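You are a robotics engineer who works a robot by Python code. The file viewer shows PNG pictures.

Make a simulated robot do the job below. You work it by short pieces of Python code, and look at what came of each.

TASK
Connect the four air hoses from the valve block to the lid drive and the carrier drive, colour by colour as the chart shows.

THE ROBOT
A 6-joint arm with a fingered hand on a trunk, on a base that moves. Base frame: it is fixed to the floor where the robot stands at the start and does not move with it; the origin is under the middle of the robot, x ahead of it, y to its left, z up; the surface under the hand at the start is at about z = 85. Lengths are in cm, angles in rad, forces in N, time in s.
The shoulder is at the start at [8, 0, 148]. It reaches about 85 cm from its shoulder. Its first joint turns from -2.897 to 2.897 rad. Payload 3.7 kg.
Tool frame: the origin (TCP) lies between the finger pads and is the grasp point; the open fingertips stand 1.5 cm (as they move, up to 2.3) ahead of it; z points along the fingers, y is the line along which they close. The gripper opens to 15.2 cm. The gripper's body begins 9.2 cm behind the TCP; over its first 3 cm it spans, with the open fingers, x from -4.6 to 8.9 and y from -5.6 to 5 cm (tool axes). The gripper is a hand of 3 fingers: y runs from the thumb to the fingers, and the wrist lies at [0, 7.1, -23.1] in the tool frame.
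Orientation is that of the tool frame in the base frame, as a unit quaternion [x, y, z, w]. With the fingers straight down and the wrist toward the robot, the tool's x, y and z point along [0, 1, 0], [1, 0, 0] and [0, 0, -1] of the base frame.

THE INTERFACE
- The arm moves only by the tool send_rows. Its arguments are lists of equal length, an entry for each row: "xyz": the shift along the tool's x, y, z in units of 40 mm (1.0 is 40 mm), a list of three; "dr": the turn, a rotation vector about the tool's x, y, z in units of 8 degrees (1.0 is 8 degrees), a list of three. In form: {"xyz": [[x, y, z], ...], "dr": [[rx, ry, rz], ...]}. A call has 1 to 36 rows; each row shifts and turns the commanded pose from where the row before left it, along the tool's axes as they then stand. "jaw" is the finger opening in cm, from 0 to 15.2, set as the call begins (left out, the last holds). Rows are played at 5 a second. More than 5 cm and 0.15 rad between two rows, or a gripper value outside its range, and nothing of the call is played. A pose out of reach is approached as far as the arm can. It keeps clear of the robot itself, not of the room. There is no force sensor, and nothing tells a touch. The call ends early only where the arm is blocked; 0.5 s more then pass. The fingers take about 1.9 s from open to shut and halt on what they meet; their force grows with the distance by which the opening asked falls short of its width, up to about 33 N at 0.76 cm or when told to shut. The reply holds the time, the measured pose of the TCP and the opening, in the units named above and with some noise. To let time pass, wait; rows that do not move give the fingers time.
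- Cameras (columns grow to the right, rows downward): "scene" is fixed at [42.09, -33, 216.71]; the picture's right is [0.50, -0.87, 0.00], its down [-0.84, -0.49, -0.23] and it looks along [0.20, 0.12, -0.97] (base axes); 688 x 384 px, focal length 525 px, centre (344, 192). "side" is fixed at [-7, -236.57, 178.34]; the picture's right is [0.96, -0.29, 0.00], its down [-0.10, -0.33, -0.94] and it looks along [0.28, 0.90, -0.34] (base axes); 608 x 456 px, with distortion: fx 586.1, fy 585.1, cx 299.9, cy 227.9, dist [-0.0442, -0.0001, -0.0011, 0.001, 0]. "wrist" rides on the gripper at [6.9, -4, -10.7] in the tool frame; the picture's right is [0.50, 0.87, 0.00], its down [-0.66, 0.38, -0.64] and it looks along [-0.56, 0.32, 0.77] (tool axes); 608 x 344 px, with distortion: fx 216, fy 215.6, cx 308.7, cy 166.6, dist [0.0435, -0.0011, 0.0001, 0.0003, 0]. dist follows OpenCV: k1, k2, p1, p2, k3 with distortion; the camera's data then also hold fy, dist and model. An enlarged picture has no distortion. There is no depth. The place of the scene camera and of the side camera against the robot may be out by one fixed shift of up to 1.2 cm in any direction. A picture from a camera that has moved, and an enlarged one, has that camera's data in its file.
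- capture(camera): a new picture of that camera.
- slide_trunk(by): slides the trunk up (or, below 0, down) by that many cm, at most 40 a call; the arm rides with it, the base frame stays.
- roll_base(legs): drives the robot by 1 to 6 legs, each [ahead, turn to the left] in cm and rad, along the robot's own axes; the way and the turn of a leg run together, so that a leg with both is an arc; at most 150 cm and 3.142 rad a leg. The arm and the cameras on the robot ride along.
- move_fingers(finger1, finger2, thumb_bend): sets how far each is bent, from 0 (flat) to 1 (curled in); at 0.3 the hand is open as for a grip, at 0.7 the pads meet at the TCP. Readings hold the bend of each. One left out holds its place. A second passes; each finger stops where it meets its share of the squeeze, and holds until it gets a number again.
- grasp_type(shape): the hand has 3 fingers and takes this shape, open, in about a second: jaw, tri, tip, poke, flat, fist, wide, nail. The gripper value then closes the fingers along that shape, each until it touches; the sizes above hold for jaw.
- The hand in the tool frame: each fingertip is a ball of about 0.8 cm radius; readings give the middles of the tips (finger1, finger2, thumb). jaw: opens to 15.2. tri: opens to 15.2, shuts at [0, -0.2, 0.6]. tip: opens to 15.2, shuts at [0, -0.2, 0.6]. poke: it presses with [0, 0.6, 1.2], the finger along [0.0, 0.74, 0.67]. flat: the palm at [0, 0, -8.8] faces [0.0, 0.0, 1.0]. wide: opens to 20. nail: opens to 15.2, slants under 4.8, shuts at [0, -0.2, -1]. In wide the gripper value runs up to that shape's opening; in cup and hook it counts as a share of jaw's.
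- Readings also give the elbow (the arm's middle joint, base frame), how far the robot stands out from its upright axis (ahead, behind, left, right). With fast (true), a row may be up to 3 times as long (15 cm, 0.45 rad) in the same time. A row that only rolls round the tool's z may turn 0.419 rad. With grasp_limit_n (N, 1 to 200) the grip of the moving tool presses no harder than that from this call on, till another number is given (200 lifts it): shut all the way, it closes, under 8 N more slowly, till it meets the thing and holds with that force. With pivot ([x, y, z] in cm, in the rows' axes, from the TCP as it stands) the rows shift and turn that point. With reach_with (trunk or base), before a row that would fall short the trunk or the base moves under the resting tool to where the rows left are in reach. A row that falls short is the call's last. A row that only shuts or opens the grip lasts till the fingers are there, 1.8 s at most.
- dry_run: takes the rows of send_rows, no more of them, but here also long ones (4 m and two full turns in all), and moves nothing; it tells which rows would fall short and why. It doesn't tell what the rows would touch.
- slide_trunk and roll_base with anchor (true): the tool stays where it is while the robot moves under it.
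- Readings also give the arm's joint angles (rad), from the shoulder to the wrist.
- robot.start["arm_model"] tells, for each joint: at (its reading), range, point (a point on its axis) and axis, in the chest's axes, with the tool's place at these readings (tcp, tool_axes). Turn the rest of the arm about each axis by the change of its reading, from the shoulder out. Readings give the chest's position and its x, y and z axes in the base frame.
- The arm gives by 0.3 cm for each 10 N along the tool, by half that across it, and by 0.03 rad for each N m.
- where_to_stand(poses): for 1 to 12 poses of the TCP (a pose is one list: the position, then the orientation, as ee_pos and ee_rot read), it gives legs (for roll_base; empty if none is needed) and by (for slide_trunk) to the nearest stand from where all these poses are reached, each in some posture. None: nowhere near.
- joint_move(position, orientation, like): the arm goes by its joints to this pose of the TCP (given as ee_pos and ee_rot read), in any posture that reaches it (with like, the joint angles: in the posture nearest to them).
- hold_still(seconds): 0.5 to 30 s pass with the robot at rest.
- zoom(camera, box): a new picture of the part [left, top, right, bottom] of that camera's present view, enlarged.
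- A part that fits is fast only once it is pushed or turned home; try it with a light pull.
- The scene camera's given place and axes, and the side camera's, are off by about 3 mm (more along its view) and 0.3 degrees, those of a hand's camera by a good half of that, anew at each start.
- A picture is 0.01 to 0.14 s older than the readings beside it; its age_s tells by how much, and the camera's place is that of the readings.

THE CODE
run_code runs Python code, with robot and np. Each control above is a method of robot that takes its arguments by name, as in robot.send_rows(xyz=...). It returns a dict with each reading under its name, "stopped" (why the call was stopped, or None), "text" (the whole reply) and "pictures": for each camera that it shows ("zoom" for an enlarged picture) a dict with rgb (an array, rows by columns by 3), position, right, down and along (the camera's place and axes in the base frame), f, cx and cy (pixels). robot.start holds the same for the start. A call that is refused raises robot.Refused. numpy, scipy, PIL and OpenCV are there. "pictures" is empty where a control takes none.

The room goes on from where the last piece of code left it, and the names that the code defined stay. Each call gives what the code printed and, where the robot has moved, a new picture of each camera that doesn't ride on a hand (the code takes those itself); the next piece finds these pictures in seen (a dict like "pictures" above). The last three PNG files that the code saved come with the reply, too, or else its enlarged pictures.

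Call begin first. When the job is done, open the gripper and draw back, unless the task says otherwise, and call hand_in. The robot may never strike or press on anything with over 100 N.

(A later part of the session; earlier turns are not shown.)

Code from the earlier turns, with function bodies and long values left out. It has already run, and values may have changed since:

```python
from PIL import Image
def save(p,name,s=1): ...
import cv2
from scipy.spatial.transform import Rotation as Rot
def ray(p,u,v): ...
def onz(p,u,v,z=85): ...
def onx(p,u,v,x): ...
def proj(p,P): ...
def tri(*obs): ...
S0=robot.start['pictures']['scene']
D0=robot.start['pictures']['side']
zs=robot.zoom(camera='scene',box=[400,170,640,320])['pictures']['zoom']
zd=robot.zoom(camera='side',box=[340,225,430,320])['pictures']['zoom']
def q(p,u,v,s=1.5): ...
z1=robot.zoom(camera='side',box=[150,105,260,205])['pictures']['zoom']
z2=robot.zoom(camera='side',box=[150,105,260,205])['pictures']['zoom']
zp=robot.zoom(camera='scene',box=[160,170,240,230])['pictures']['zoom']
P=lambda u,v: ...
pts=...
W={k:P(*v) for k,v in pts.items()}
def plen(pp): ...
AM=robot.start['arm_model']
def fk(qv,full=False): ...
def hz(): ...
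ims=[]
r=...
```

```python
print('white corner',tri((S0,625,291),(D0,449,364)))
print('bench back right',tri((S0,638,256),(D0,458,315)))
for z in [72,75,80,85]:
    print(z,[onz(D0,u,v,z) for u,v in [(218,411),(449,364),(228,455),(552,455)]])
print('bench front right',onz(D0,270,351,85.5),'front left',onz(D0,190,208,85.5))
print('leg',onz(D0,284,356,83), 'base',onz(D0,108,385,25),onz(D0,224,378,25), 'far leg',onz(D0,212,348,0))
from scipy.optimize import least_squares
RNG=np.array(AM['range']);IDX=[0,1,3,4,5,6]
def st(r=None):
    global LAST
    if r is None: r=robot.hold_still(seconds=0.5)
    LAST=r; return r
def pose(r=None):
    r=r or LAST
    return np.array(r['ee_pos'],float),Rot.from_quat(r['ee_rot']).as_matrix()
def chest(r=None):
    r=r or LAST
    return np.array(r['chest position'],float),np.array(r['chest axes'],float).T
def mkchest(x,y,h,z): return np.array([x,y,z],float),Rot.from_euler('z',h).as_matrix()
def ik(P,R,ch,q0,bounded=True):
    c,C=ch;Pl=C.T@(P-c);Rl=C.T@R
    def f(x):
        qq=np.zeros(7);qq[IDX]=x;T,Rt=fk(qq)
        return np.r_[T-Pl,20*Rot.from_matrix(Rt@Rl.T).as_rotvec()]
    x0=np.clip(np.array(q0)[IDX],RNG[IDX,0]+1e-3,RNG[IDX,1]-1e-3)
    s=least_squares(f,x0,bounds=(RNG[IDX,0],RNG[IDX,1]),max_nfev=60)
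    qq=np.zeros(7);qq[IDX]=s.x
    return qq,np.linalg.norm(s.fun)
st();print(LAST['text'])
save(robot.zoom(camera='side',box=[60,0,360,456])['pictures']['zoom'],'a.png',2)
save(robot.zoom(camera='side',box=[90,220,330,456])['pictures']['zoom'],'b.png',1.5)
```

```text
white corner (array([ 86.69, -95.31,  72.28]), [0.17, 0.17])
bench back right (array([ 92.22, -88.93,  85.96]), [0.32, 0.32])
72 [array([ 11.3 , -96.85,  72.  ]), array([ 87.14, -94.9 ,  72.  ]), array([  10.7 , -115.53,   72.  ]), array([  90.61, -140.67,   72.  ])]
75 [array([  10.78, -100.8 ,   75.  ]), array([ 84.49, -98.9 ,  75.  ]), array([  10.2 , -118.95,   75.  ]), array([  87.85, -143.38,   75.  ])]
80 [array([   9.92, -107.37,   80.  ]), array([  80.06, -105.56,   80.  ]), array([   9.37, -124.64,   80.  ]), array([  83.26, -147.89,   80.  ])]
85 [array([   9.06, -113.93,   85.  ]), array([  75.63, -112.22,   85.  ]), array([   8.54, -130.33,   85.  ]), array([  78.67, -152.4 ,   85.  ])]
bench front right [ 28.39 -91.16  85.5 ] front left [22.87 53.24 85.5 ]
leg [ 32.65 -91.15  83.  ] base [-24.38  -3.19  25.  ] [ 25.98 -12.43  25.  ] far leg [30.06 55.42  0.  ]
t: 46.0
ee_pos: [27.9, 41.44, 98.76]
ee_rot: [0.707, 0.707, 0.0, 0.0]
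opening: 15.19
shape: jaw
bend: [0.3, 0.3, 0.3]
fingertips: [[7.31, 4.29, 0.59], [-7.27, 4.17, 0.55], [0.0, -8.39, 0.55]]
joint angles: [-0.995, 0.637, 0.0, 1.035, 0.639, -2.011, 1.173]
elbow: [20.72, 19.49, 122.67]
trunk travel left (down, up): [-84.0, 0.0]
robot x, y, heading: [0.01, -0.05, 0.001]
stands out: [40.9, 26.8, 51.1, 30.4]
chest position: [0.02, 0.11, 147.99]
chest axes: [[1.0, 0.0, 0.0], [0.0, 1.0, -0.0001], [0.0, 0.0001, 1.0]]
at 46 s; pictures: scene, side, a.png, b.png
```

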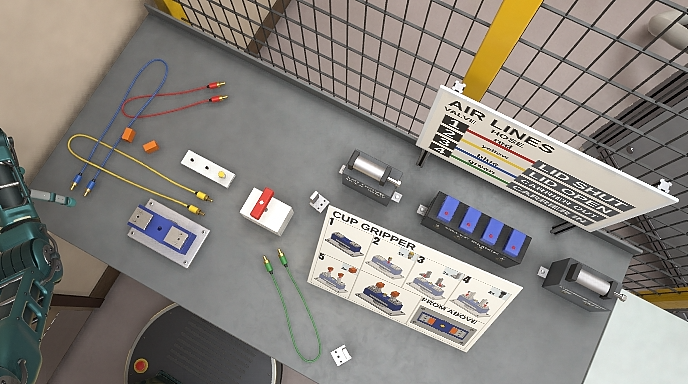

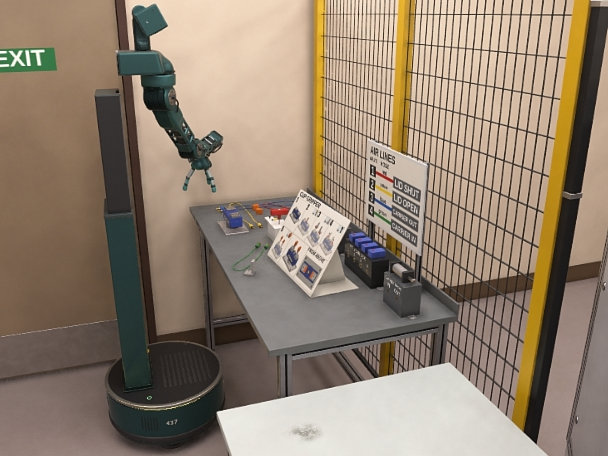

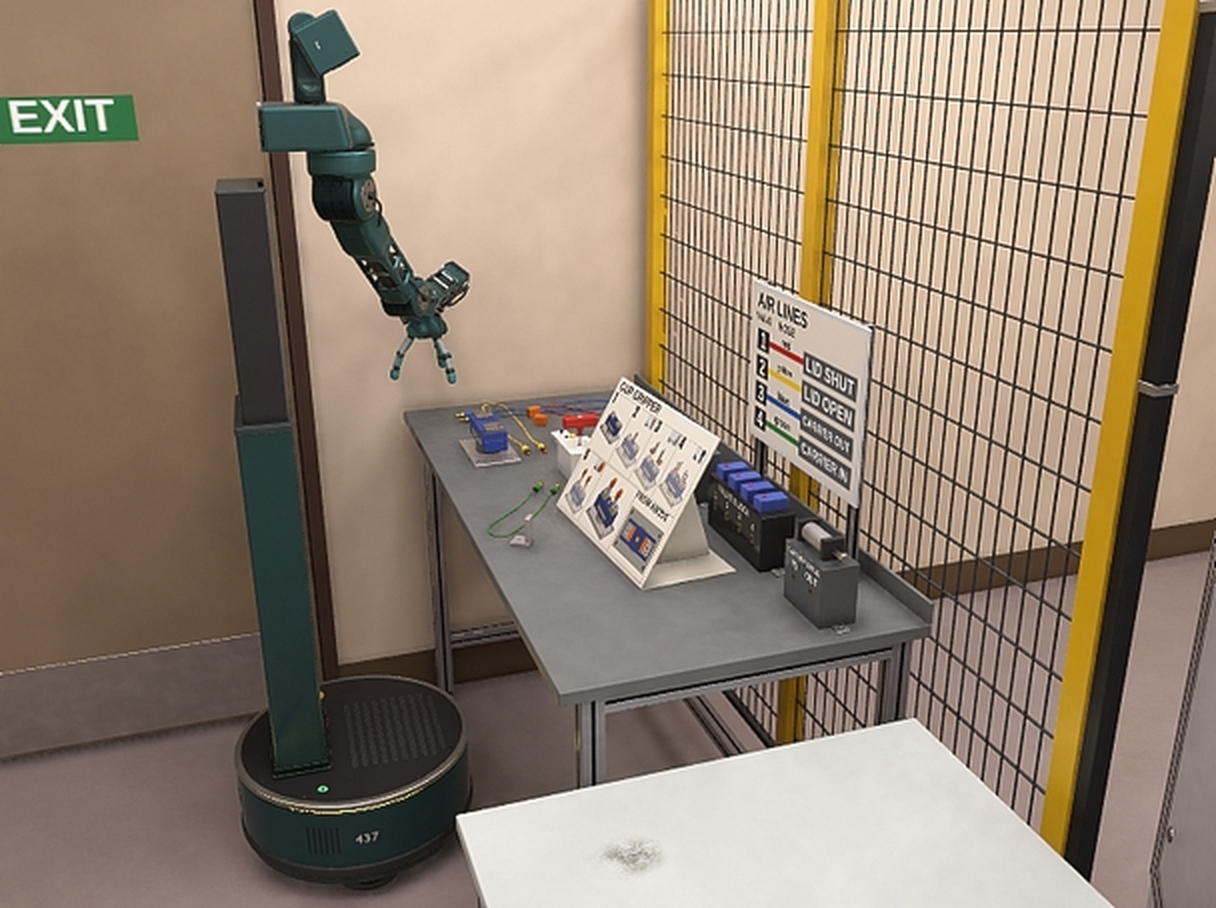

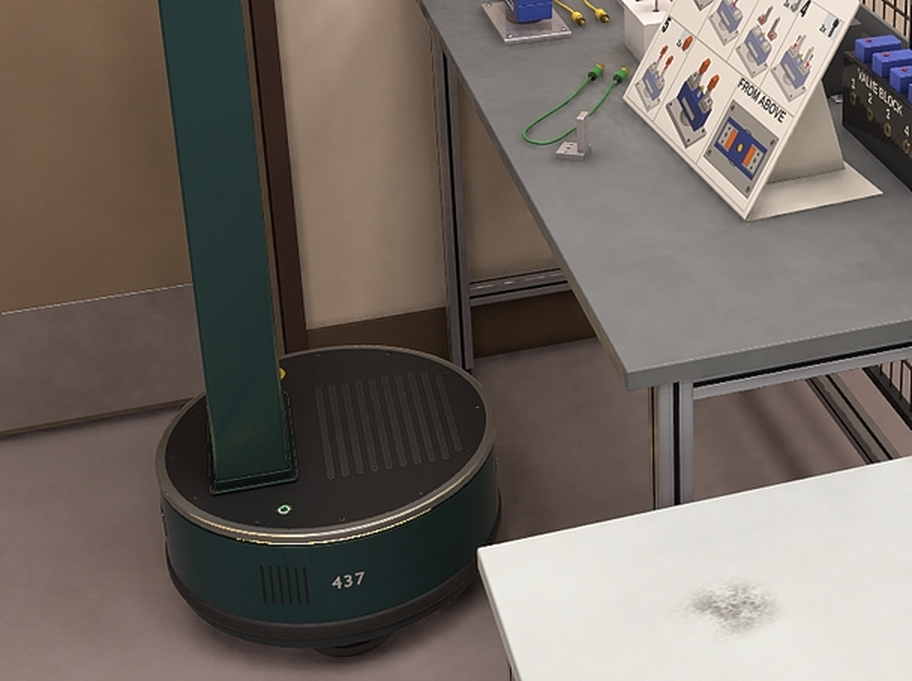

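```python
def unit(v): v=np.array(v,float); return v/np.linalg.norm(v)
def Rz(a): return Rot.from_euler('z',a).as_matrix()
def G(yaw,th,roll=0):
    "hand pitched th (deg) from vertical toward yaw (deg); roll 0: fingers 1,2 on the forward side"
    t=np.radians(th);z=np.array([np.sin(t),0,-np.cos(t)]);y=np.array([np.cos(t),0,np.sin(t)]);x=np.cross(y,z)
    return Rz(np.radians(yaw))@np.array([x,y,z]).T@Rz(np.radians(roll))
def path(P0,R0,P1,R1,v=3,w=0.1):
    rv=Rot.from_matrix(R0.T@R1).as_rotvec()
    n=int(max(1,np.ceil(np.linalg.norm(P1-P0)/v),np.ceil(np.linalg.norm(rv)/w)))
    return [(P0+(P1-P0)*k/n,R0@Rot.from_rotvec(rv*k/n).as_matrix()) for k in range(1,n+1)]
def rows(P0,R0,ps):
    xyz=[];dr=[]
    for P,R in ps:
        xyz.append((R0.T@(P-P0)/4).tolist());dr.append((Rot.from_matrix(R0.T@R).as_rotvec()/np.radians(8)).tolist());P0,R0=P,R
    return xyz,dr
def play(ps,**kw):
    P0,R0=pose();xyz,dr=rows(P0,R0,ps)
    for i in range(0,len(xyz),36):
        r=st(robot.send_rows(xyz=xyz[i:i+36],dr=dr[i:i+36],**kw))
        if r['stopped']: print('STOPPED',r['stopped']); return r
    return r
def goto(P=None,R=None,v=3,w=0.1,**kw):
    P0,R0=pose();P=P0 if P is None else np.array(P,float);R=R0 if R is None else R
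    r=play(path(P0,R0,P,R,v,w),**kw)
    P1,R1=pose();e=np.linalg.norm(P1-P);ea=np.degrees(Rot.from_matrix(R1.T@R).magnitude())
    if e>0.3 or ea>1.5: print('off by',P1-P,round(ea,1))
    return r
def shift(d,v=1,**kw):
    P0,R0=pose();return goto(P0+np.array(d,float),R0,v=v,**kw)
def show():
    print('t',LAST['t'],'tcp',LAST['ee_pos'],'q',LAST['joint angles'],'base',LAST['robot x, y, heading'],'chest z',LAST['chest position'][2],'tips',LAST['fingertips'])
# obstacles: (centre, R, half)
def box(c,h,yaw=0,pitch=0): return (np.array(c,float),Rot.from_euler('ZY',[yaw,pitch],degrees=True).as_matrix(),np.array(h,float))
OB=dict(table=box([57.5,-17,83.5],[32,73,2],2.3),valve=box([76,-50,92.5],[3.6,12,7.2],2.5),lid=box([74.5,-22,93],[3,7.5,7.8],2.5),car=box([76.6,-78.5,93],[3,7.5,7.8],2.5),
 chart=box([86.5,-49.5,110],[1.5,22,24],2.7),fence=box([100,-17,120],[4,150,120],2.3),wall=box([0,68,120],[200,5,120],2.3),white=box([49,-135,36],[38,39,36.3],1.5),
 card=box([55,-40.7,99.3],[.4,21,15.4],6.8,29.5),strut=box([62,-40,93],[5,11,8],6.8),key=box([57.5,-1,92],[4,6,7]),fix=box([38,18,90],[6,9.5,5]),scr=box([58,16,87],[2.2,7,2]),br1=box([34.3,-36.3,88],[2.5,2.5,3]),br2=box([64,-12.9,88],[2.5,2.5,3]))
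def spheres(qv,ch,fing=False):
    c,C=ch;T,Rt,p=fk(qv,True);L=[]
    for a,b,r in [(p[1],p[3],6),(p[3],p[5],5),(p[5],p[6],4.5)]:
        for s in np.linspace(0,1,7): L.append((a+(b-a)*s,r))
    L+=[(T+Rt@[0,0,-11.5],5.2),(T+Rt@[6.9,-4,-11.7],2.3)]
    return np.array([c+C@x for x,r in L]),np.array([r for x,r in L])
def clear(qv,ch,skip=()):
    X,r=spheres(qv,ch);best=(99,'')
    for k,(c,R,h) in OB.items():
        if k in skip: continue
        d=np.linalg.norm(np.maximum(np.abs((X-c)@R)-h,0),axis=1)-r
        if d.min()<best[0]: best=(round(float(d.min()),1),k,int(d.argmin()))
    return best
def margin(qv): return round(float(np.minimum(qv-RNG[:,0],RNG[:,1]-qv)[IDX].min()),2)
def check(wps,ch=None,q0=None,start=None,skip=(),verbose=True):
    ch=ch or chest();qv=np.array(LAST['joint angles'] if q0 is None else q0);P0,R0=start or pose();ok=True
    for P,R in wps:
        P=np.array(P,float);we=0;wc=(99,);wm=9
        for Pp,Rp in path(P0,R0,P,R,3,.12):
            qv,e=ik(Pp,Rp,ch,qv);we=max(we,e);wc=min(wc,clear(qv,ch,skip));wm=min(wm,margin(qv))
        if verbose: print(P,'err',round(we,2),'clear',wc,'margin',wm,'q',qv)
        ok=ok and we<0.1 and wc[0]>0
        P0,R0=P,R
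    return ok,qv
def quat(R): return Rot.from_matrix(R).as_quat().tolist()
qc=np.array([-0.6,0.75,0,1.55,0,-1.7,0]);T,Rt=fk(qc);c,C=chest();Pc=c+C@T;Rc=C@Rt;print(Pc,Rc)
for qc in ([-0.7,0.9,0,1.3,0,-1.9,0],[-0.7,0.7,0,1.4,0,-1.7,0]):
    T,Rt=fk(np.array(qc));print(c+C@T,(C@Rt)[:,2])
P0,R0=pose()
check([(P0+[4,-6,8],G(30,20,-20)),([48,25,125],G(32,55))])
```

```text
[ 64.13  38.47 127.22] [[-0.56  0.22  0.79]
 [ 0.83  0.15  0.54]
 [ 0.    0.96 -0.27]]
[ 59.79  43.68 123.66] [ 0.64  0.54 -0.54]
[ 58.76  42.82 117.55] [ 0.68  0.57 -0.46]
[ 31.9   35.44 106.76] err 9.51 clear (10.2, 'wall', 13) margin 0.0 q [-1.05  1.2   0.    0.03 -0.03 -1.98  0.26]
[ 48.  25. 125.] err 18.77 clear (11.0, 'wall', 13) margin 0.0 q [-0.56  1.56  0.    0.03  0.   -2.01 -0.  ]
at 46 s; pictures: none, as the robot has not moved
```

```python
def jpath(q0,q1,ch,step=0.07):
    q0=np.array(q0,float);q1=np.array(q1,float);n=int(max(1,np.ceil(np.abs(q1-q0).max()/step)))
    while True:
        qs=[q0+(q1-q0)*k/n for k in range(n+1)];ps=[]
        for qq in qs:
            T,Rt=fk(qq);ps.append((ch[0]+ch[1]@T,ch[1]@Rt))
        if max(np.linalg.norm(a[0]-b[0]) for a,b in zip(ps,ps[1:]))<4.2 and max(Rot.from_matrix(a[1].T@b[1]).magnitude() for a,b in zip(ps,ps[1:]))<0.13: return qs,ps
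        n+=2
def jcheck(q1,q0=None,ch=None,skip=()):
    ch=ch or chest();qs,ps=jpath(LAST['joint angles'] if q0 is None else q0,q1,ch)
    c=min(clear(x,ch,skip) for x in qs);print('jcheck clear',c,'min tcp z',round(min(p[0][2] for p in ps),1),'end',ps[-1][0],ps[-1][1][:,2]);return c[0]
def jgo(q1,step=0.07,**kw):
    qs,ps=jpath(LAST['joint angles'],q1,chest(),step);return play(ps[1:],**kw)
qt=np.array([-0.6,0.45,0,1.9,0,-1.9,0])
if jcheck(qt)>3: jgo(qt,jaw=6)
show();print(LAST['text'])
```

```text
jcheck clear (13.1, 'wall', 22) min tcp z 98.7 end [ 55.24  32.38 118.78] [ 0.75  0.51 -0.41]
t 49.9 tcp [55.08, 32.43, 118.64] q [-0.606, 0.454, 0.0, 1.895, 0.0, -1.904, 0.007] base [0.01, -0.05, 0.001] chest z 147.98 tips [[3.22, 1.97, 0.55], [-3.25, 1.86, 0.59], [0.12, -3.76, 0.64]]
t: 49.9
ee_pos: [55.08, 32.43, 118.64]
ee_rot: [0.393, 0.743, 0.48, 0.251]
opening: 5.96
shape: jaw
bend: [0.55, 0.54, 0.54]
fingertips: [[3.22, 1.97, 0.55], [-3.25, 1.86, 0.59], [0.12, -3.76, 0.64]]
joint angles: [-0.606, 0.454, 0.0, 1.895, 0.0, -1.904, 0.007]
elbow: [23.09, 10.27, 118.69]
joints allow a turn about the tool's z of: [2.967, -2.967]
trunk travel left (down, up): [-84.0, 0.0]
robot x, y, heading: [0.01, -0.05, 0.001]
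stands out: [59.1, 26.8, 37.7, 30.4]
chest position: [0.03, 0.1, 147.98]
chest axes: [[1.0, 0.0, -0.0001], [0.0, 1.0, -0.0001], [0.0001, 0.0001, 1.0]]
at 50 s; pictures: scene, side
```

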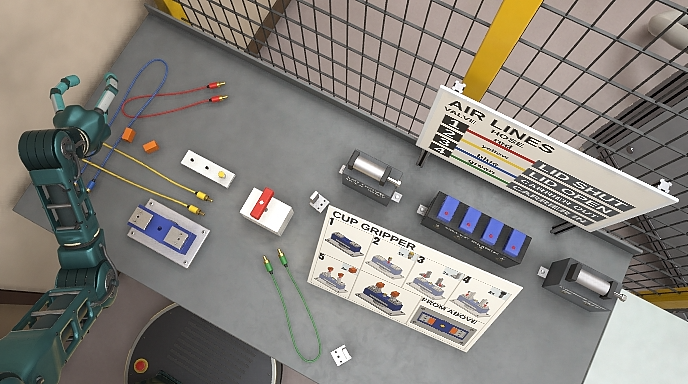

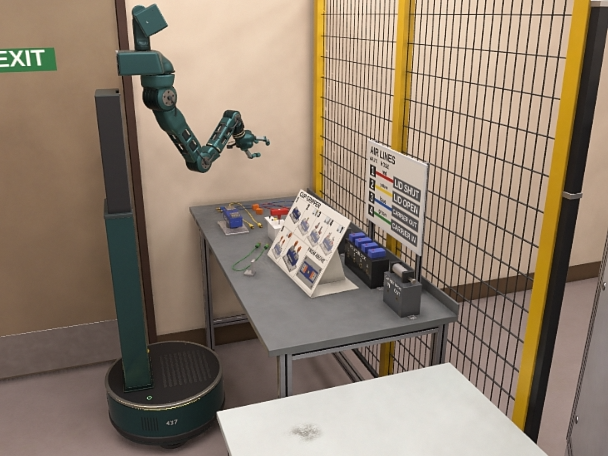

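```python
QT=np.array([0.0,0.6,0,2.2,0,-1.9,2.85])
q1=QT.copy();q1[0]=-0.6
if jcheck(q1)>3: jgo(q1,step=0.1)
if jcheck(QT)>3: jgo(QT)
show();print(LAST['stands out'])
def wrap(a): return (a+np.pi)%(2*np.pi)-np.pi
def drive(x,y,h,back=None):
    x0,y0,h0=LAST['robot x, y, heading'];d=np.hypot(x-x0,y-y0);h=np.radians(h);legs=[]
    if d>0.7:
        a=np.arctan2(y-y0,x-x0)
        if back is None: back=abs(wrap(a-h0))+abs(wrap(h-a))>abs(wrap(a+np.pi-h0))+abs(wrap(h-a-np.pi))
        if back: a+=np.pi;d=-d
        if abs(wrap(a-h0))>.01: legs.append([0,wrap(a-h0)])
        legs.append([d,0]);h0=a
    if abs(wrap(h-h0))>.01: legs.append([0,wrap(h-h0)])
    r=st(robot.roll_base(legs=[[float(a),float(b)] for a,b in legs]))
    print('drive',r['stopped'],r['robot x, y, heading']);return r
drive(5,-47,6.8);show()
```

```text
jcheck clear (19.5, 'fix', 6) min tcp z 118.7 end [ 47.54  23.84 124.42] [ 0.28 -0.03 -0.96]
jcheck clear (21.1, 'fix', 6) min tcp z 124.4 end [ 54.04  -2.62 124.43] [ 0.22 -0.18 -0.96]
t 58.4 tcp [54.17, -2.68, 124.51] q [0.003, 0.602, 0.0, 2.201, 0.01, -1.901, 2.848] base [0.01, -0.05, 0.001] chest z 147.99 tips [[3.22, 1.97, 0.55], [-3.25, 1.86, 0.59], [0.12, -3.76, 0.64]]
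[60.8, 26.8, 30.4, 30.4]
drive None [5.31, -46.73, 0.141]
t 68.5 tcp [59.41, -41.87, 124.46] q [0.002, 0.6, 0.0, 2.201, 0.009, -1.899, 2.847] base [5.31, -46.73, 0.141] chest z 147.97 tips [[3.22, 1.97, 0.55], [-3.25, 1.86, 0.59], [0.12, -3.76, 0.64]]
at 69 s; pictures: scene, side
```

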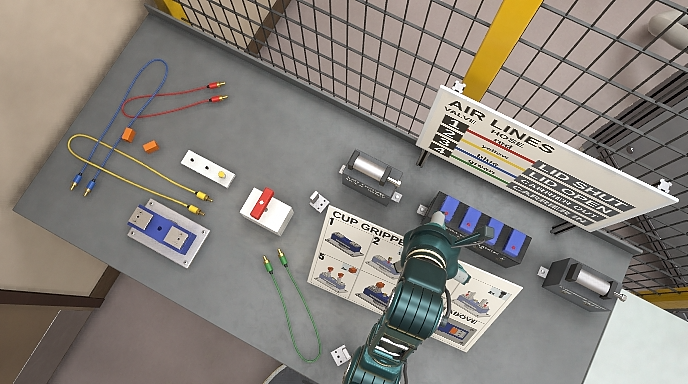

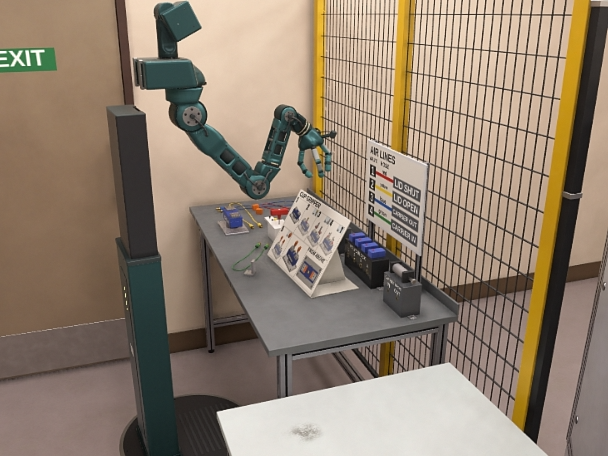

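```python
def wr(name=None,s=2):
    p=robot.capture(camera='wrist')['pictures']['wrist']
    if name: save(p,name,s)
    return p
def zoom(cam,b,name=None,s=1.5):
    p=robot.zoom(camera=cam,box=[float(x) for x in b])['pictures']['zoom']
    if name: save(p,name,s)
    return p
P0,R0=pose()
ok,_=check([(P0+[7,0,-3],R0)])
if ok: goto(P0+[7,0,-3],R0,jaw=12)
w1=wr('a.png');print(w1['position'])
```

```text
[ 66.41 -41.87 121.46] err 0.0 clear (13.1, 'chart', 22) margin 0.16 q [ 0.02  0.65  0.    1.88  0.03 -1.63  2.83]
off by [-0.05 -0.26 -0.18] 0.2
[ 69.61 -45.34 133.79]
at 70 s; pictures: scene, side, a.png
```

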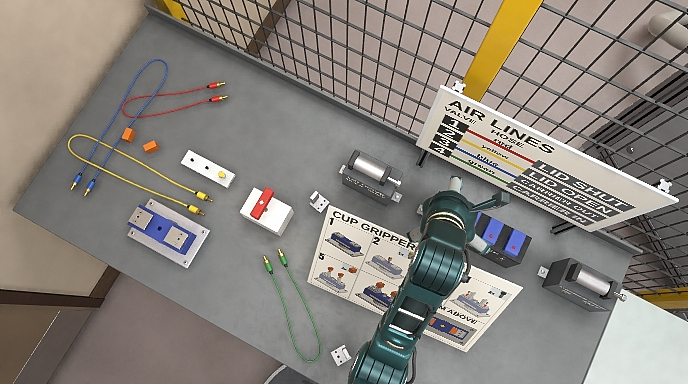

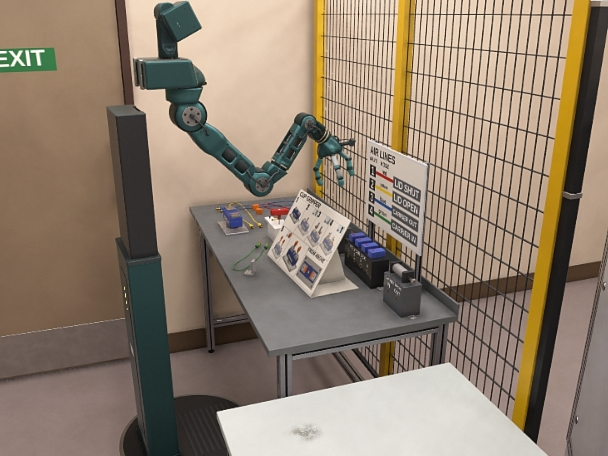

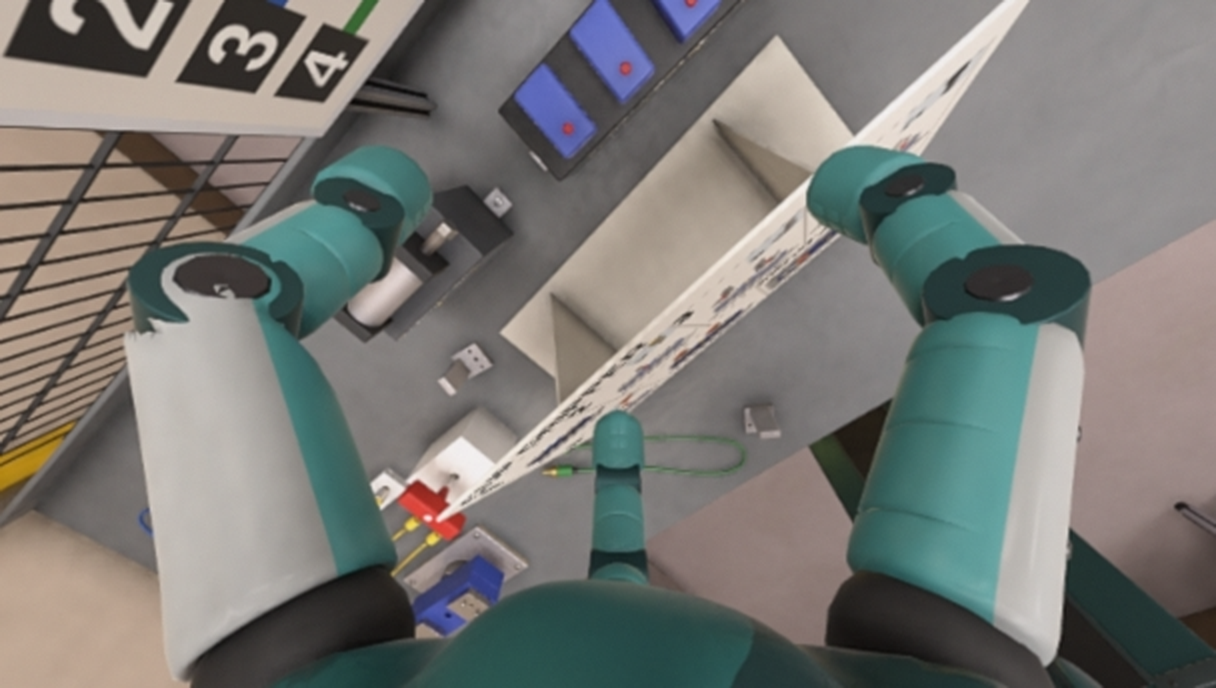

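```python
def mark(p,pts,name,s=2,col=(255,0,255)):
    im=np.array(Image.fromarray(p['rgb']).resize((int(p['rgb'].shape[1]*s),int(p['rgb'].shape[0]*s)),Image.LANCZOS))
    for u,v in np.atleast_2d(proj(p,np.array(pts,float))):
        cv2.drawMarker(im,(int(round((u+.5)*s-.5)),int(round((v+.5)*s-.5))),col,cv2.MARKER_CROSS,12,1)
    Image.fromarray(im).save(name)
TL=np.array([59.97,-19.44,112.55]);TR=np.array([64.65,-60.4,112.5])
print('TL',tri((S0,330,206),q(w1,440,520,2)),'but1',tri(q(zs,233,166),q(w1,568,129,2)),tri(q(zd,232,66),q(w1,568,129,2)))
for n,uv in dict(baseBL=(501,332),baseBR=(778,36),gusL=(553,294),gusR=(714,120)).items(): print(n,onz(*q(w1,*uv,2),85.3))
P0,R0=pose();tips=[P0+R0@t for t in LAST['fingertips']]
zz=zoom('side',[290,140,370,200]);mark(zz,tips,'a.png')
cy=6.6
Rg=G(cy+180,29.5);print(Rg)
mid=(TL+TR)/2+[0,0,-.5];d=Rg[:,2]
check([(mid-4*d,Rg),(mid+5*d,Rg),(mid+5*d+[-3,0,5],Rg),(mid+5*d+[-8,0,12],Rg)],skip=('card',))
```

```text
TL (array([ 59.73, -19.48, 111.58]), [0.36, 0.36]) but1 (array([ 73.9 , -41.75,  98.64]), [0.35, 0.35]) (array([ 73.81, -42.21,  99.73]), [0.31, 0.31])
baseBL [ 63.7  -19.13  85.3 ]
baseBR [ 68.41 -60.63  85.3 ]
gusL [ 63.3  -27.55  85.3 ]
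gusR [ 66.49 -52.45  85.3 ]
[[ 0.11 -0.86 -0.49]
 [-0.99 -0.1  -0.06]
 [ 0.    0.49 -0.87]]
[ 64.27 -39.69 115.51] err 3.08 clear (7.2, 'chart', 22) margin 0.0 q [ 0.03  1.02  0.    0.91  0.03 -1.75  3.  ]
[ 59.86 -40.2  107.67] err 3.08 clear (8.4, 'chart', 22) margin 0.0 q [ 0.04  0.77  0.    1.13  0.04 -1.72  3.  ]
[ 56.86 -40.2  112.67] err 3.3 clear (13.2, 'chart', 22) margin 0.0 q [ 0.01  0.72  0.    1.43 -0.   -1.97  3.  ]
[ 51.86 -40.2  119.67] err 7.96 clear (15.4, 'chart', 22) margin 0.0 q [-0.03  0.67  0.    1.66 -0.09 -2.01  3.  ]
at 70 s; pictures: a.png
```

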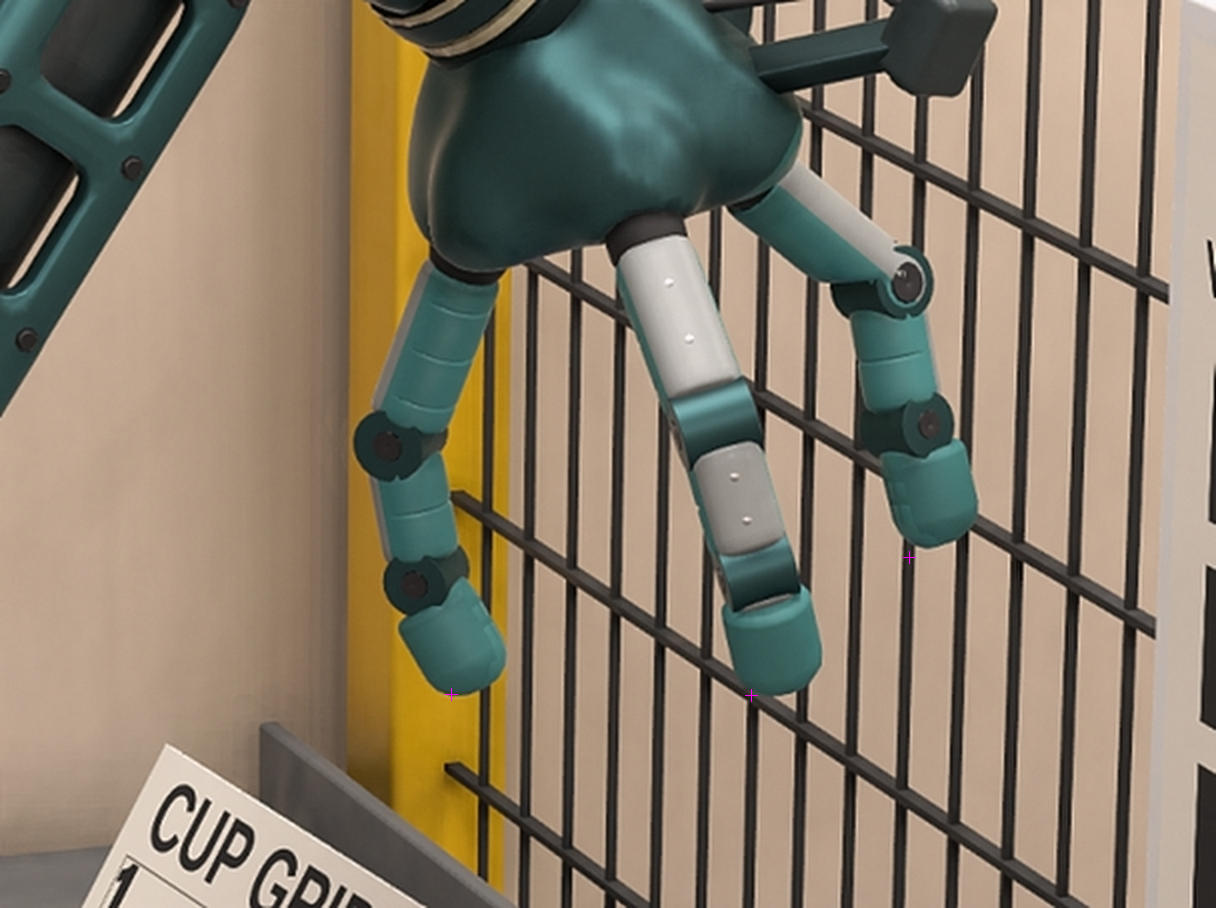

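```python
mid=(TL+TR)/2+[-.4,0,-1.0]
def Gp(p): return G(cy+180,p)
for bx,by in [(5,-60),(0,-60),(-4,-60),(0,-25),(-4,-25)]:
  ch=mkchest(bx,by,0,148)
  for s in (2.8,-2.8):
    out=[];qv=np.array([0,.8,0,1.3,0,-1.7,s])
    for P,R in [(mid-4*d,Gp(29.5)),(mid+5*d,Gp(29.5)),(mid+5*d+[-4,0,5],Gp(20)),(mid+5*d+[-6,-8,9],Gp(20))]:
        qv,e=ik(P,R,ch,qv);out.append((round(e,1),margin(qv),clear(qv,ch,('card',))[0]))
    print(bx,by,s,out,qv)
```

```text
5 -60 2.8 [(np.float64(6.7), 0.0, 6.4), (np.float64(6.7), 0.0, 9.6), (np.float64(10.3), 0.0, 9.6), (np.float64(11.8), 0.0, 9.0)] [-0.2   1.36  0.    0.03  0.14 -1.44  3.  ]
5 -60 -2.8 [(np.float64(0.0), 0.1, 8.7), (np.float64(0.0), 0.12, 11.0), (np.float64(0.0), 0.13, 16.8), (np.float64(1.6), 0.0, 19.9)] [-0.28  0.63  0.    1.75 -0.06 -2.01 -3.  ]
0 -60 2.8 [(np.float64(6.8), 0.0, 9.4), (np.float64(6.1), 0.0, 11.1), (np.float64(8.0), 0.0, 12.3), (np.float64(8.8), 0.0, 12.4)] [-0.18  1.39  0.    0.03  0.13 -1.36  3.  ]
0 -60 -2.8 [(np.float64(2.9), 0.09, 11.3), (np.float64(1.2), 0.11, 11.4), (np.float64(0.0), 0.11, 16.8), (np.float64(0.7), 0.0, 20.8)] [-0.25  0.76  0.    1.52 -0.05 -1.94 -3.  ]
-4 -60 2.8 [(np.float64(7.9), 0.0, 11.9), (np.float64(6.7), 0.0, 11.9), (np.float64(6.5), 0.0, 14.6), (np.float64(6.6), 0.0, 14.8)] [-0.17  1.4   0.    0.03  0.13 -1.28  3.  ]
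-4 -60 -2.8 [(np.float64(5.3), 0.08, 13.7), (np.float64(3.6), 0.09, 12.3), (np.float64(0.0), 0.1, 16.8), (np.float64(0.9), 0.0, 20.8)] [-0.23  0.87  0.    1.29 -0.05 -1.81 -3.  ]
0 -25 2.8 [(np.float64(1.7), 0.2, 10.2), (np.float64(0.2), 0.2, 11.0), (np.float64(0.0), 0.22, 16.8), (np.float64(0.0), 0.15, 20.8)] [ 0.46  0.87  0.    1.29  0.19 -1.86  2.65]
0 -25 -2.8 [(np.float64(8.6), 0.0, 10.8), (np.float64(8.3), 0.0, 10.2), (np.float64(10.6), 0.0, 13.1), (np.float64(13.2), 0.0, 14.6)] [ 0.29  1.37  0.    0.03 -0.31 -1.24 -3.  ]
-4 -25 2.8 [(np.float64(4.1), 0.2, 12.5), (np.float64(2.6), 0.2, 11.9), (np.float64(0.0), 0.23, 16.8), (np.float64(0.0), 0.3, 20.8)] [ 0.43  0.99  0.    1.02  0.18 -1.71  2.65]
-4 -25 -2.8 [(np.float64(9.1), 0.0, 13.3), (np.float64(8.3), 0.0, 11.1), (np.float64(9.2), 0.0, 15.0), (np.float64(11.9), 0.0, 17.5)] [ 0.27  1.39  0.    0.03 -0.31 -1.16 -3.  ]
at 70 s; pictures: none, as the robot has not moved
```

```python
QT2=np.array([0.0,0.6,0,2.3,0,-1.9,2.85])
if jcheck(QT2)>3: jgo(QT2,jaw=6)
QT3=QT2.copy();QT3[6]=-2.85
if jcheck(QT3)>3: jgo(QT3,step=0.12)
show()
drive(5,-60,0);show()
Rg=Gp(29.5)
qg,e=ik(mid-4*d,Rg,chest(),LAST['joint angles']);print(qg,e)
jcheck(qg)
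```

```text
jcheck clear (13.3, 'chart', 22) min tcp z 121.3 end [ 58.86 -42.11 126.78] [ 0.33 -0.14 -0.93]
jcheck clear (18.4, 'card', 22) min tcp z 126.8 end [ 58.1  -36.76 126.78] [ 0.28  0.23 -0.93]
t 82.0 tcp [58.29, -36.57, 126.81] q [-0.009, 0.606, 0.0, 2.293, -0.009, -1.904, -2.852] base [5.31, -46.73, 0.139] chest z 147.97 tips [[3.27, 1.93, 0.67], [-3.27, 1.88, 0.53], [-0.03, -3.83, 0.69]]
drive None [5.03, -60.37, 0.017]
t 90.4 tcp [58.63, -56.28, 126.69] q [-0.005, 0.606, 0.0, 2.293, -0.007, -1.906, -2.848] base [5.03, -60.37, 0.017] chest z 147.97 tips [[3.27, 1.93, 0.67], [-3.27, 1.88, 0.53], [-0.03, -3.83, 0.69]]
[-0.34  1.24  0.    0.4  -0.04 -1.46 -2.89] 3.2437724203014884e-10
jcheck clear (7.3, 'chart', 22) min tcp z 115.0 end [ 63.87 -39.69 115.01] [-0.49 -0.06 -0.87]
at 90 s; pictures: scene, side
```

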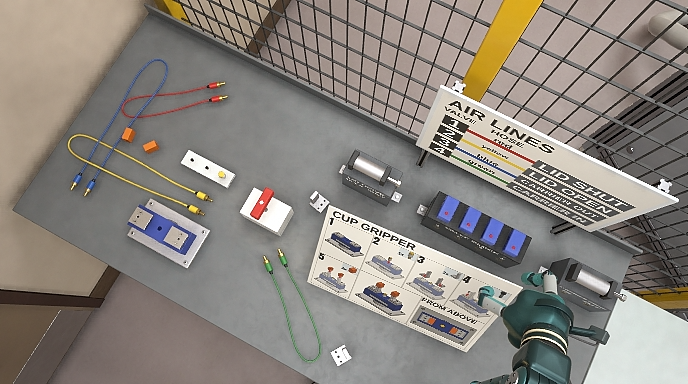

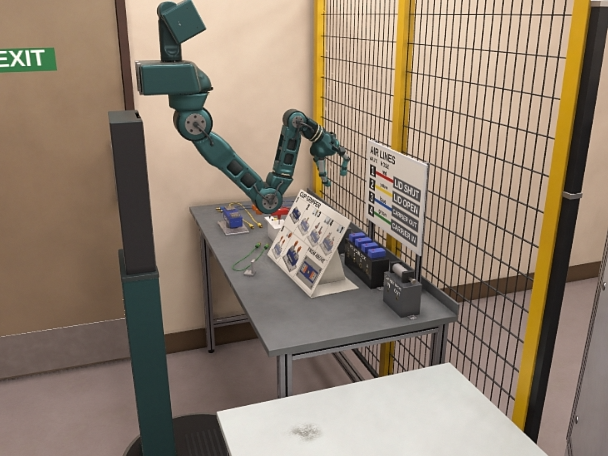

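```python
st(robot.roll_base(legs=[[2.5,0]]))
qg,e=ik(mid-4*d,Rg,chest(),LAST['joint angles']);print(qg,e)
if jcheck(qg)>3: jgo(qg,step=0.06,jaw=7)
goto(mid-4*d,Rg);show()
w1=wr();mark(w1,[mid,TL+[-.4,0,-1],TR+[-.4,0,-1]],'a.png')
zoom('side',[280,150,370,230],'b.png')
```

```text
[-0.36  1.03  0.    0.87 -0.05 -1.72 -2.89] 2.99856989241743e-14
jcheck clear (8.4, 'chart', 22) min tcp z 115.0 end [ 63.87 -39.69 115.01] [-0.49 -0.06 -0.87]
t 97.6 tcp [63.68, -39.72, 114.86] q [-0.353, 1.049, 0.0, 0.826, -0.045, -1.703, -2.897] base [7.43, -60.63, 0.026] chest z 147.91 tips [[3.72, 2.12, 0.64], [-3.7, 2.15, 0.58], [-0.04, -4.33, 0.62]]
at 98 s; pictures: scene, side, a.png, b.png
```

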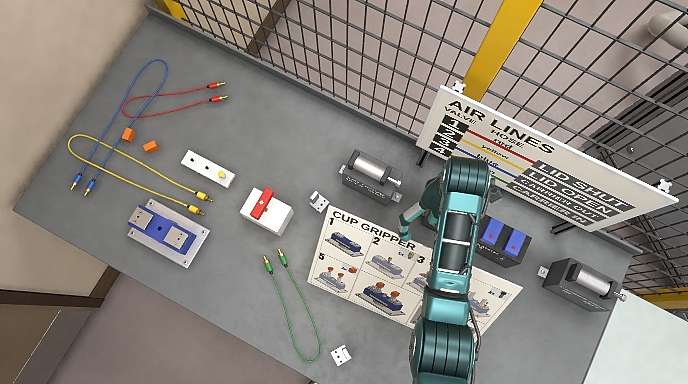

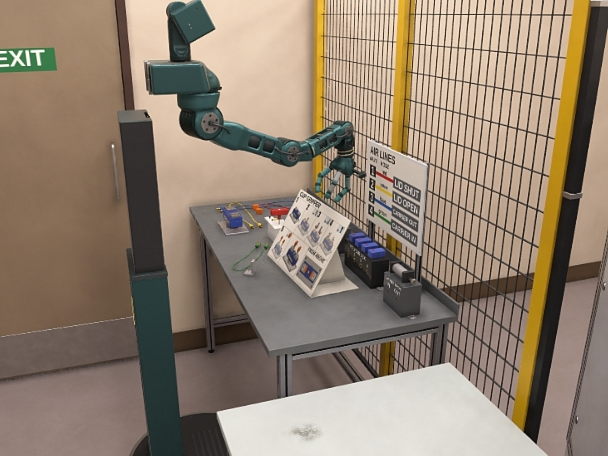

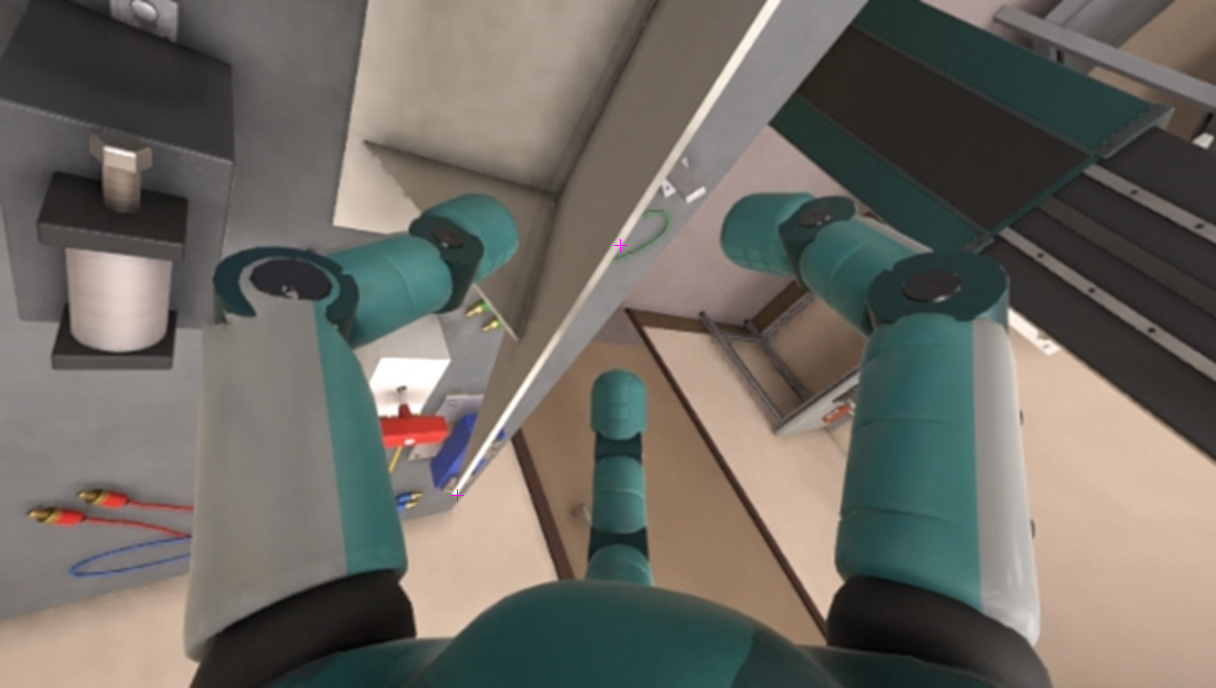

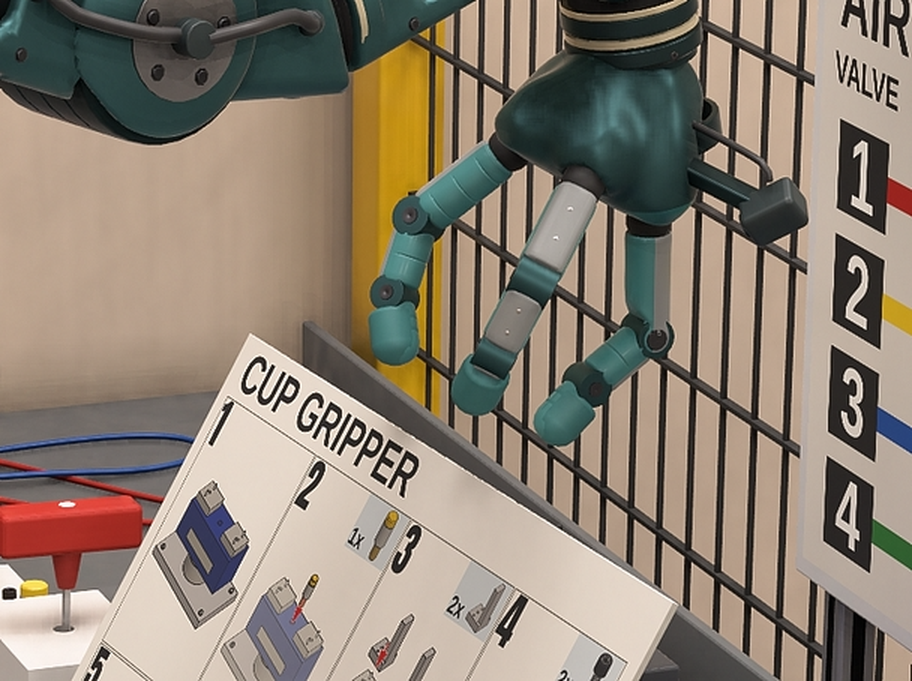

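```python
Pg=mid+4*d-0.15*Rg[:,1]
goto(Pg,Rg,v=1.5)
def jaw(j,n=1,**kw): return st(robot.send_rows(xyz=[[0,0,0]]*n,dr=[[0,0,0]]*n,jaw=j,**kw))
jaw(0,grasp_limit_n=12);st();show()
A=zoom('side',[260,170,380,310]);Pg_meas,_=pose()
shift([0,0,0.8],v=0.2);st();show();print(LAST['text'])
B=zoom('side',[260,170,380,310])
save(np.hstack([A['rgb'],B['rgb']]),'a.png',1.3)
wr('b.png')
```

```text
t 102.5 tcp [60.14, -40.08, 108.11] q [-0.372, 0.838, 0.0, 1.016, -0.054, -1.677, -2.875] base [7.43, -60.63, 0.026] chest z 147.87 tips [[0.77, 0.49, 0.24], [-0.55, 0.4, 0.49], [0.03, -0.97, 0.6]]
t 104.3 tcp [60.27, -40.1, 108.67] q [-0.372, 0.841, 0.0, 1.033, -0.054, -1.698, -2.873] base [7.43, -60.63, 0.026] chest z 147.99 tips [[0.77, 0.49, 0.24], [-0.59, 0.43, 0.55], [0.03, -0.97, 0.6]]
t: 104.3
ee_pos: [60.27, -40.1, 108.67]
ee_rot: [0.721, -0.644, -0.168, 0.191]
opening: 0.67
shape: jaw
bend: [0.71, 0.71, 0.69]
fingertips: [[0.77, 0.49, 0.24], [-0.59, 0.43, 0.55], [0.03, -0.97, 0.6]]
joint angles: [-0.372, 0.841, 0.0, 1.033, -0.054, -1.698, -2.873]
elbow: [41.5, -49.88, 127.92]
trunk travel left (down, up): [-84.0, 0.0]
robot x, y, heading: [7.43, -60.63, 0.026]
stands out: [65.5, 26.8, 30.4, 30.4]
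chest position: [7.61, -60.18, 147.99]
chest axes: [[0.9998, 0.0218, -0.0004], [-0.0218, 0.9998, -0.0002], [0.0004, 0.0002, 1.0]]
at 104 s; pictures: scene, side, a.png, b.png
```

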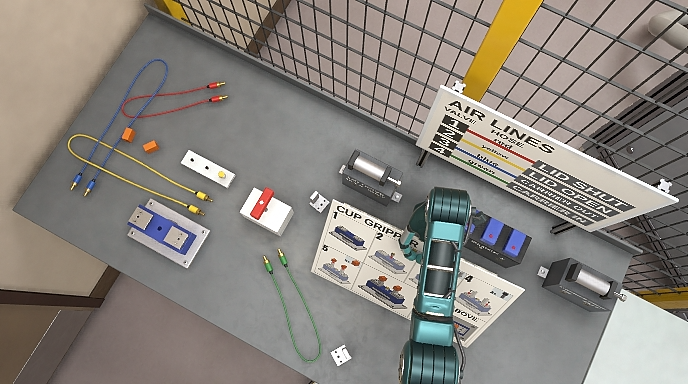

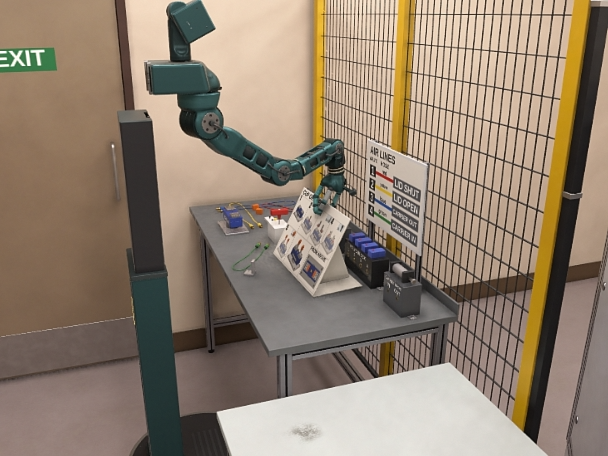

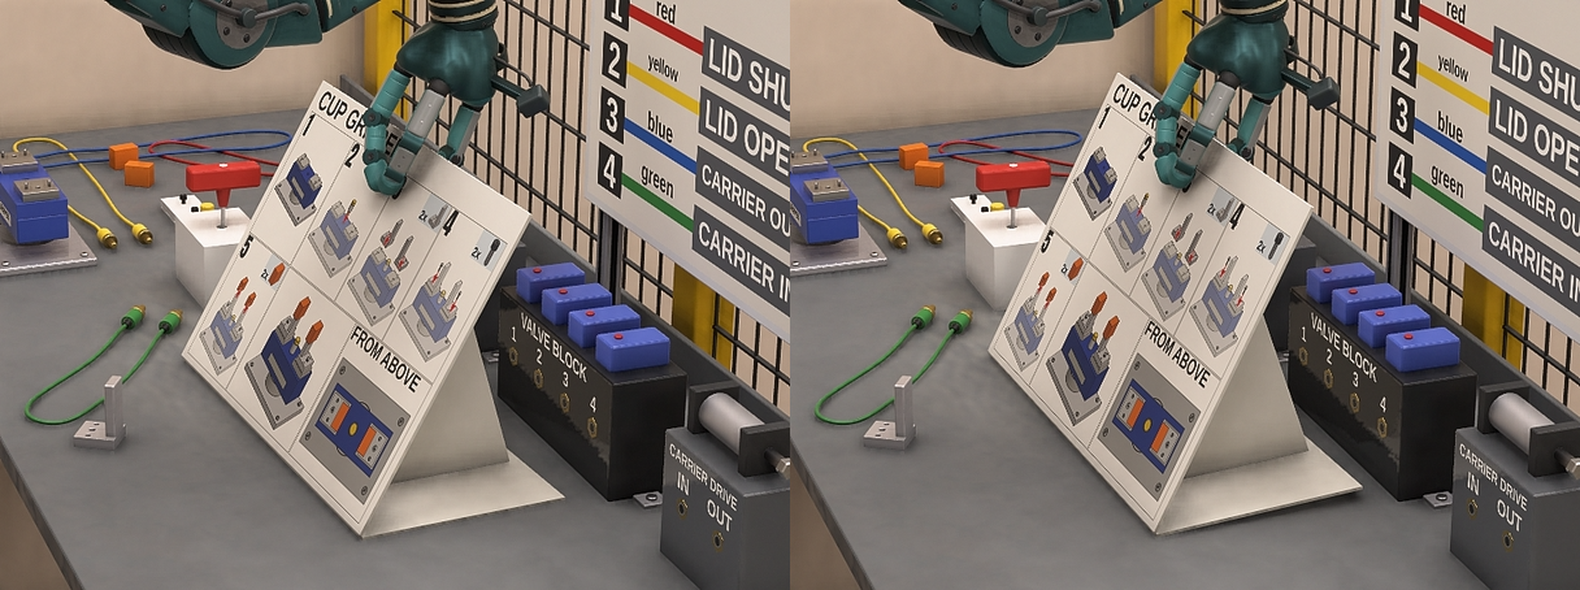

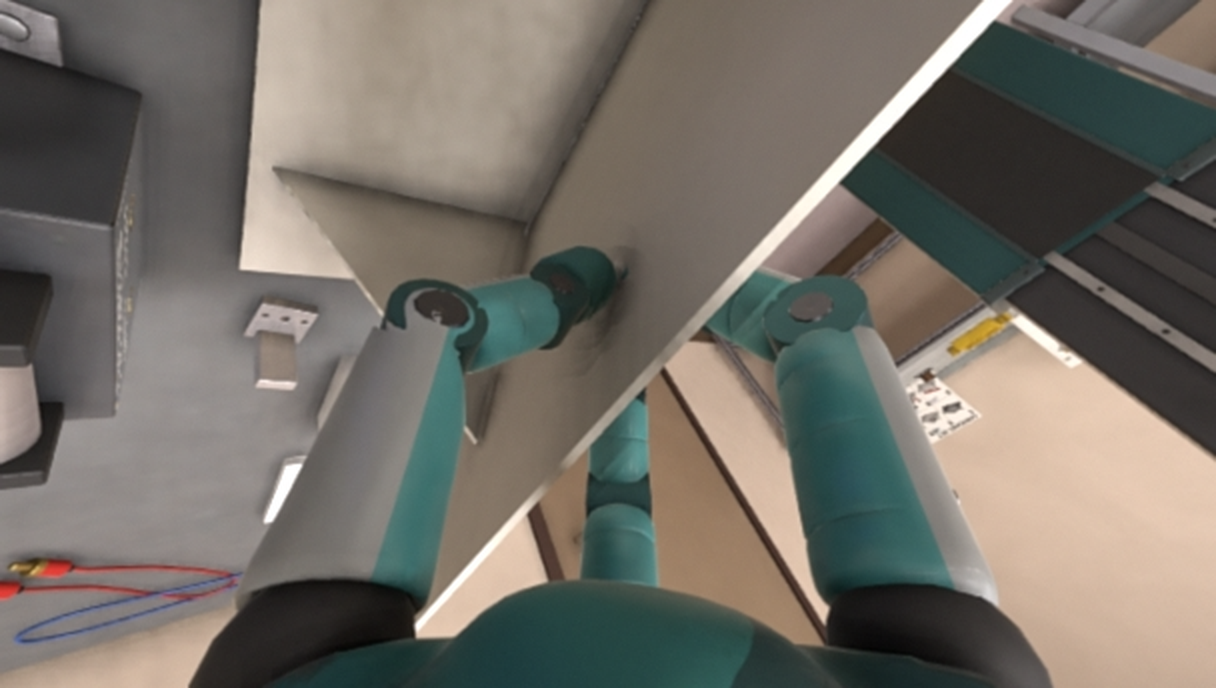

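```python
jaw(0,grasp_limit_n=30);show()
P0,R0=pose()
check([(P0+[-4,0,3],R0),(P0+[-6,-3,8],R0)],skip=('card',))
goto(P0+[-4,-0.5,3],R0,v=0.5);st(robot.hold_still(seconds=2));show()
B=zoom('side',[250,170,370,310],'a.png')
wr('b.png')
```

```text
t 105.0 tcp [60.27, -40.1, 108.66] q [-0.372, 0.841, 0.0, 1.033, -0.054, -1.698, -2.873] base [7.43, -60.63, 0.026] chest z 147.99 tips [[0.59, 0.45, 0.14], [-0.5, 0.27, 0.55], [0.03, -0.97, 0.6]]
[ 56.27 -40.1  111.66] err 0.0 clear (14.0, 'strut', 21) margin 0.09 q [-0.4   0.75  0.    1.34 -0.06 -1.91 -2.86]
[ 54.27 -43.1  116.66] err 3.17 clear (16.4, 'chart', 22) margin 0.0 q [-0.36  0.75  0.    1.47 -0.05 -2.01 -2.91]
t 109.7 tcp [56.21, -40.64, 111.87] q [-0.393, 0.738, 0.0, 1.368, -0.061, -1.929, -2.868] base [7.43, -60.63, 0.026] chest z 147.99 tips [[0.78, 0.48, 0.12], [-0.5, 0.27, 0.55], [0.01, -1.0, 0.47]]
at 110 s; pictures: scene, side, a.png, b.png
```

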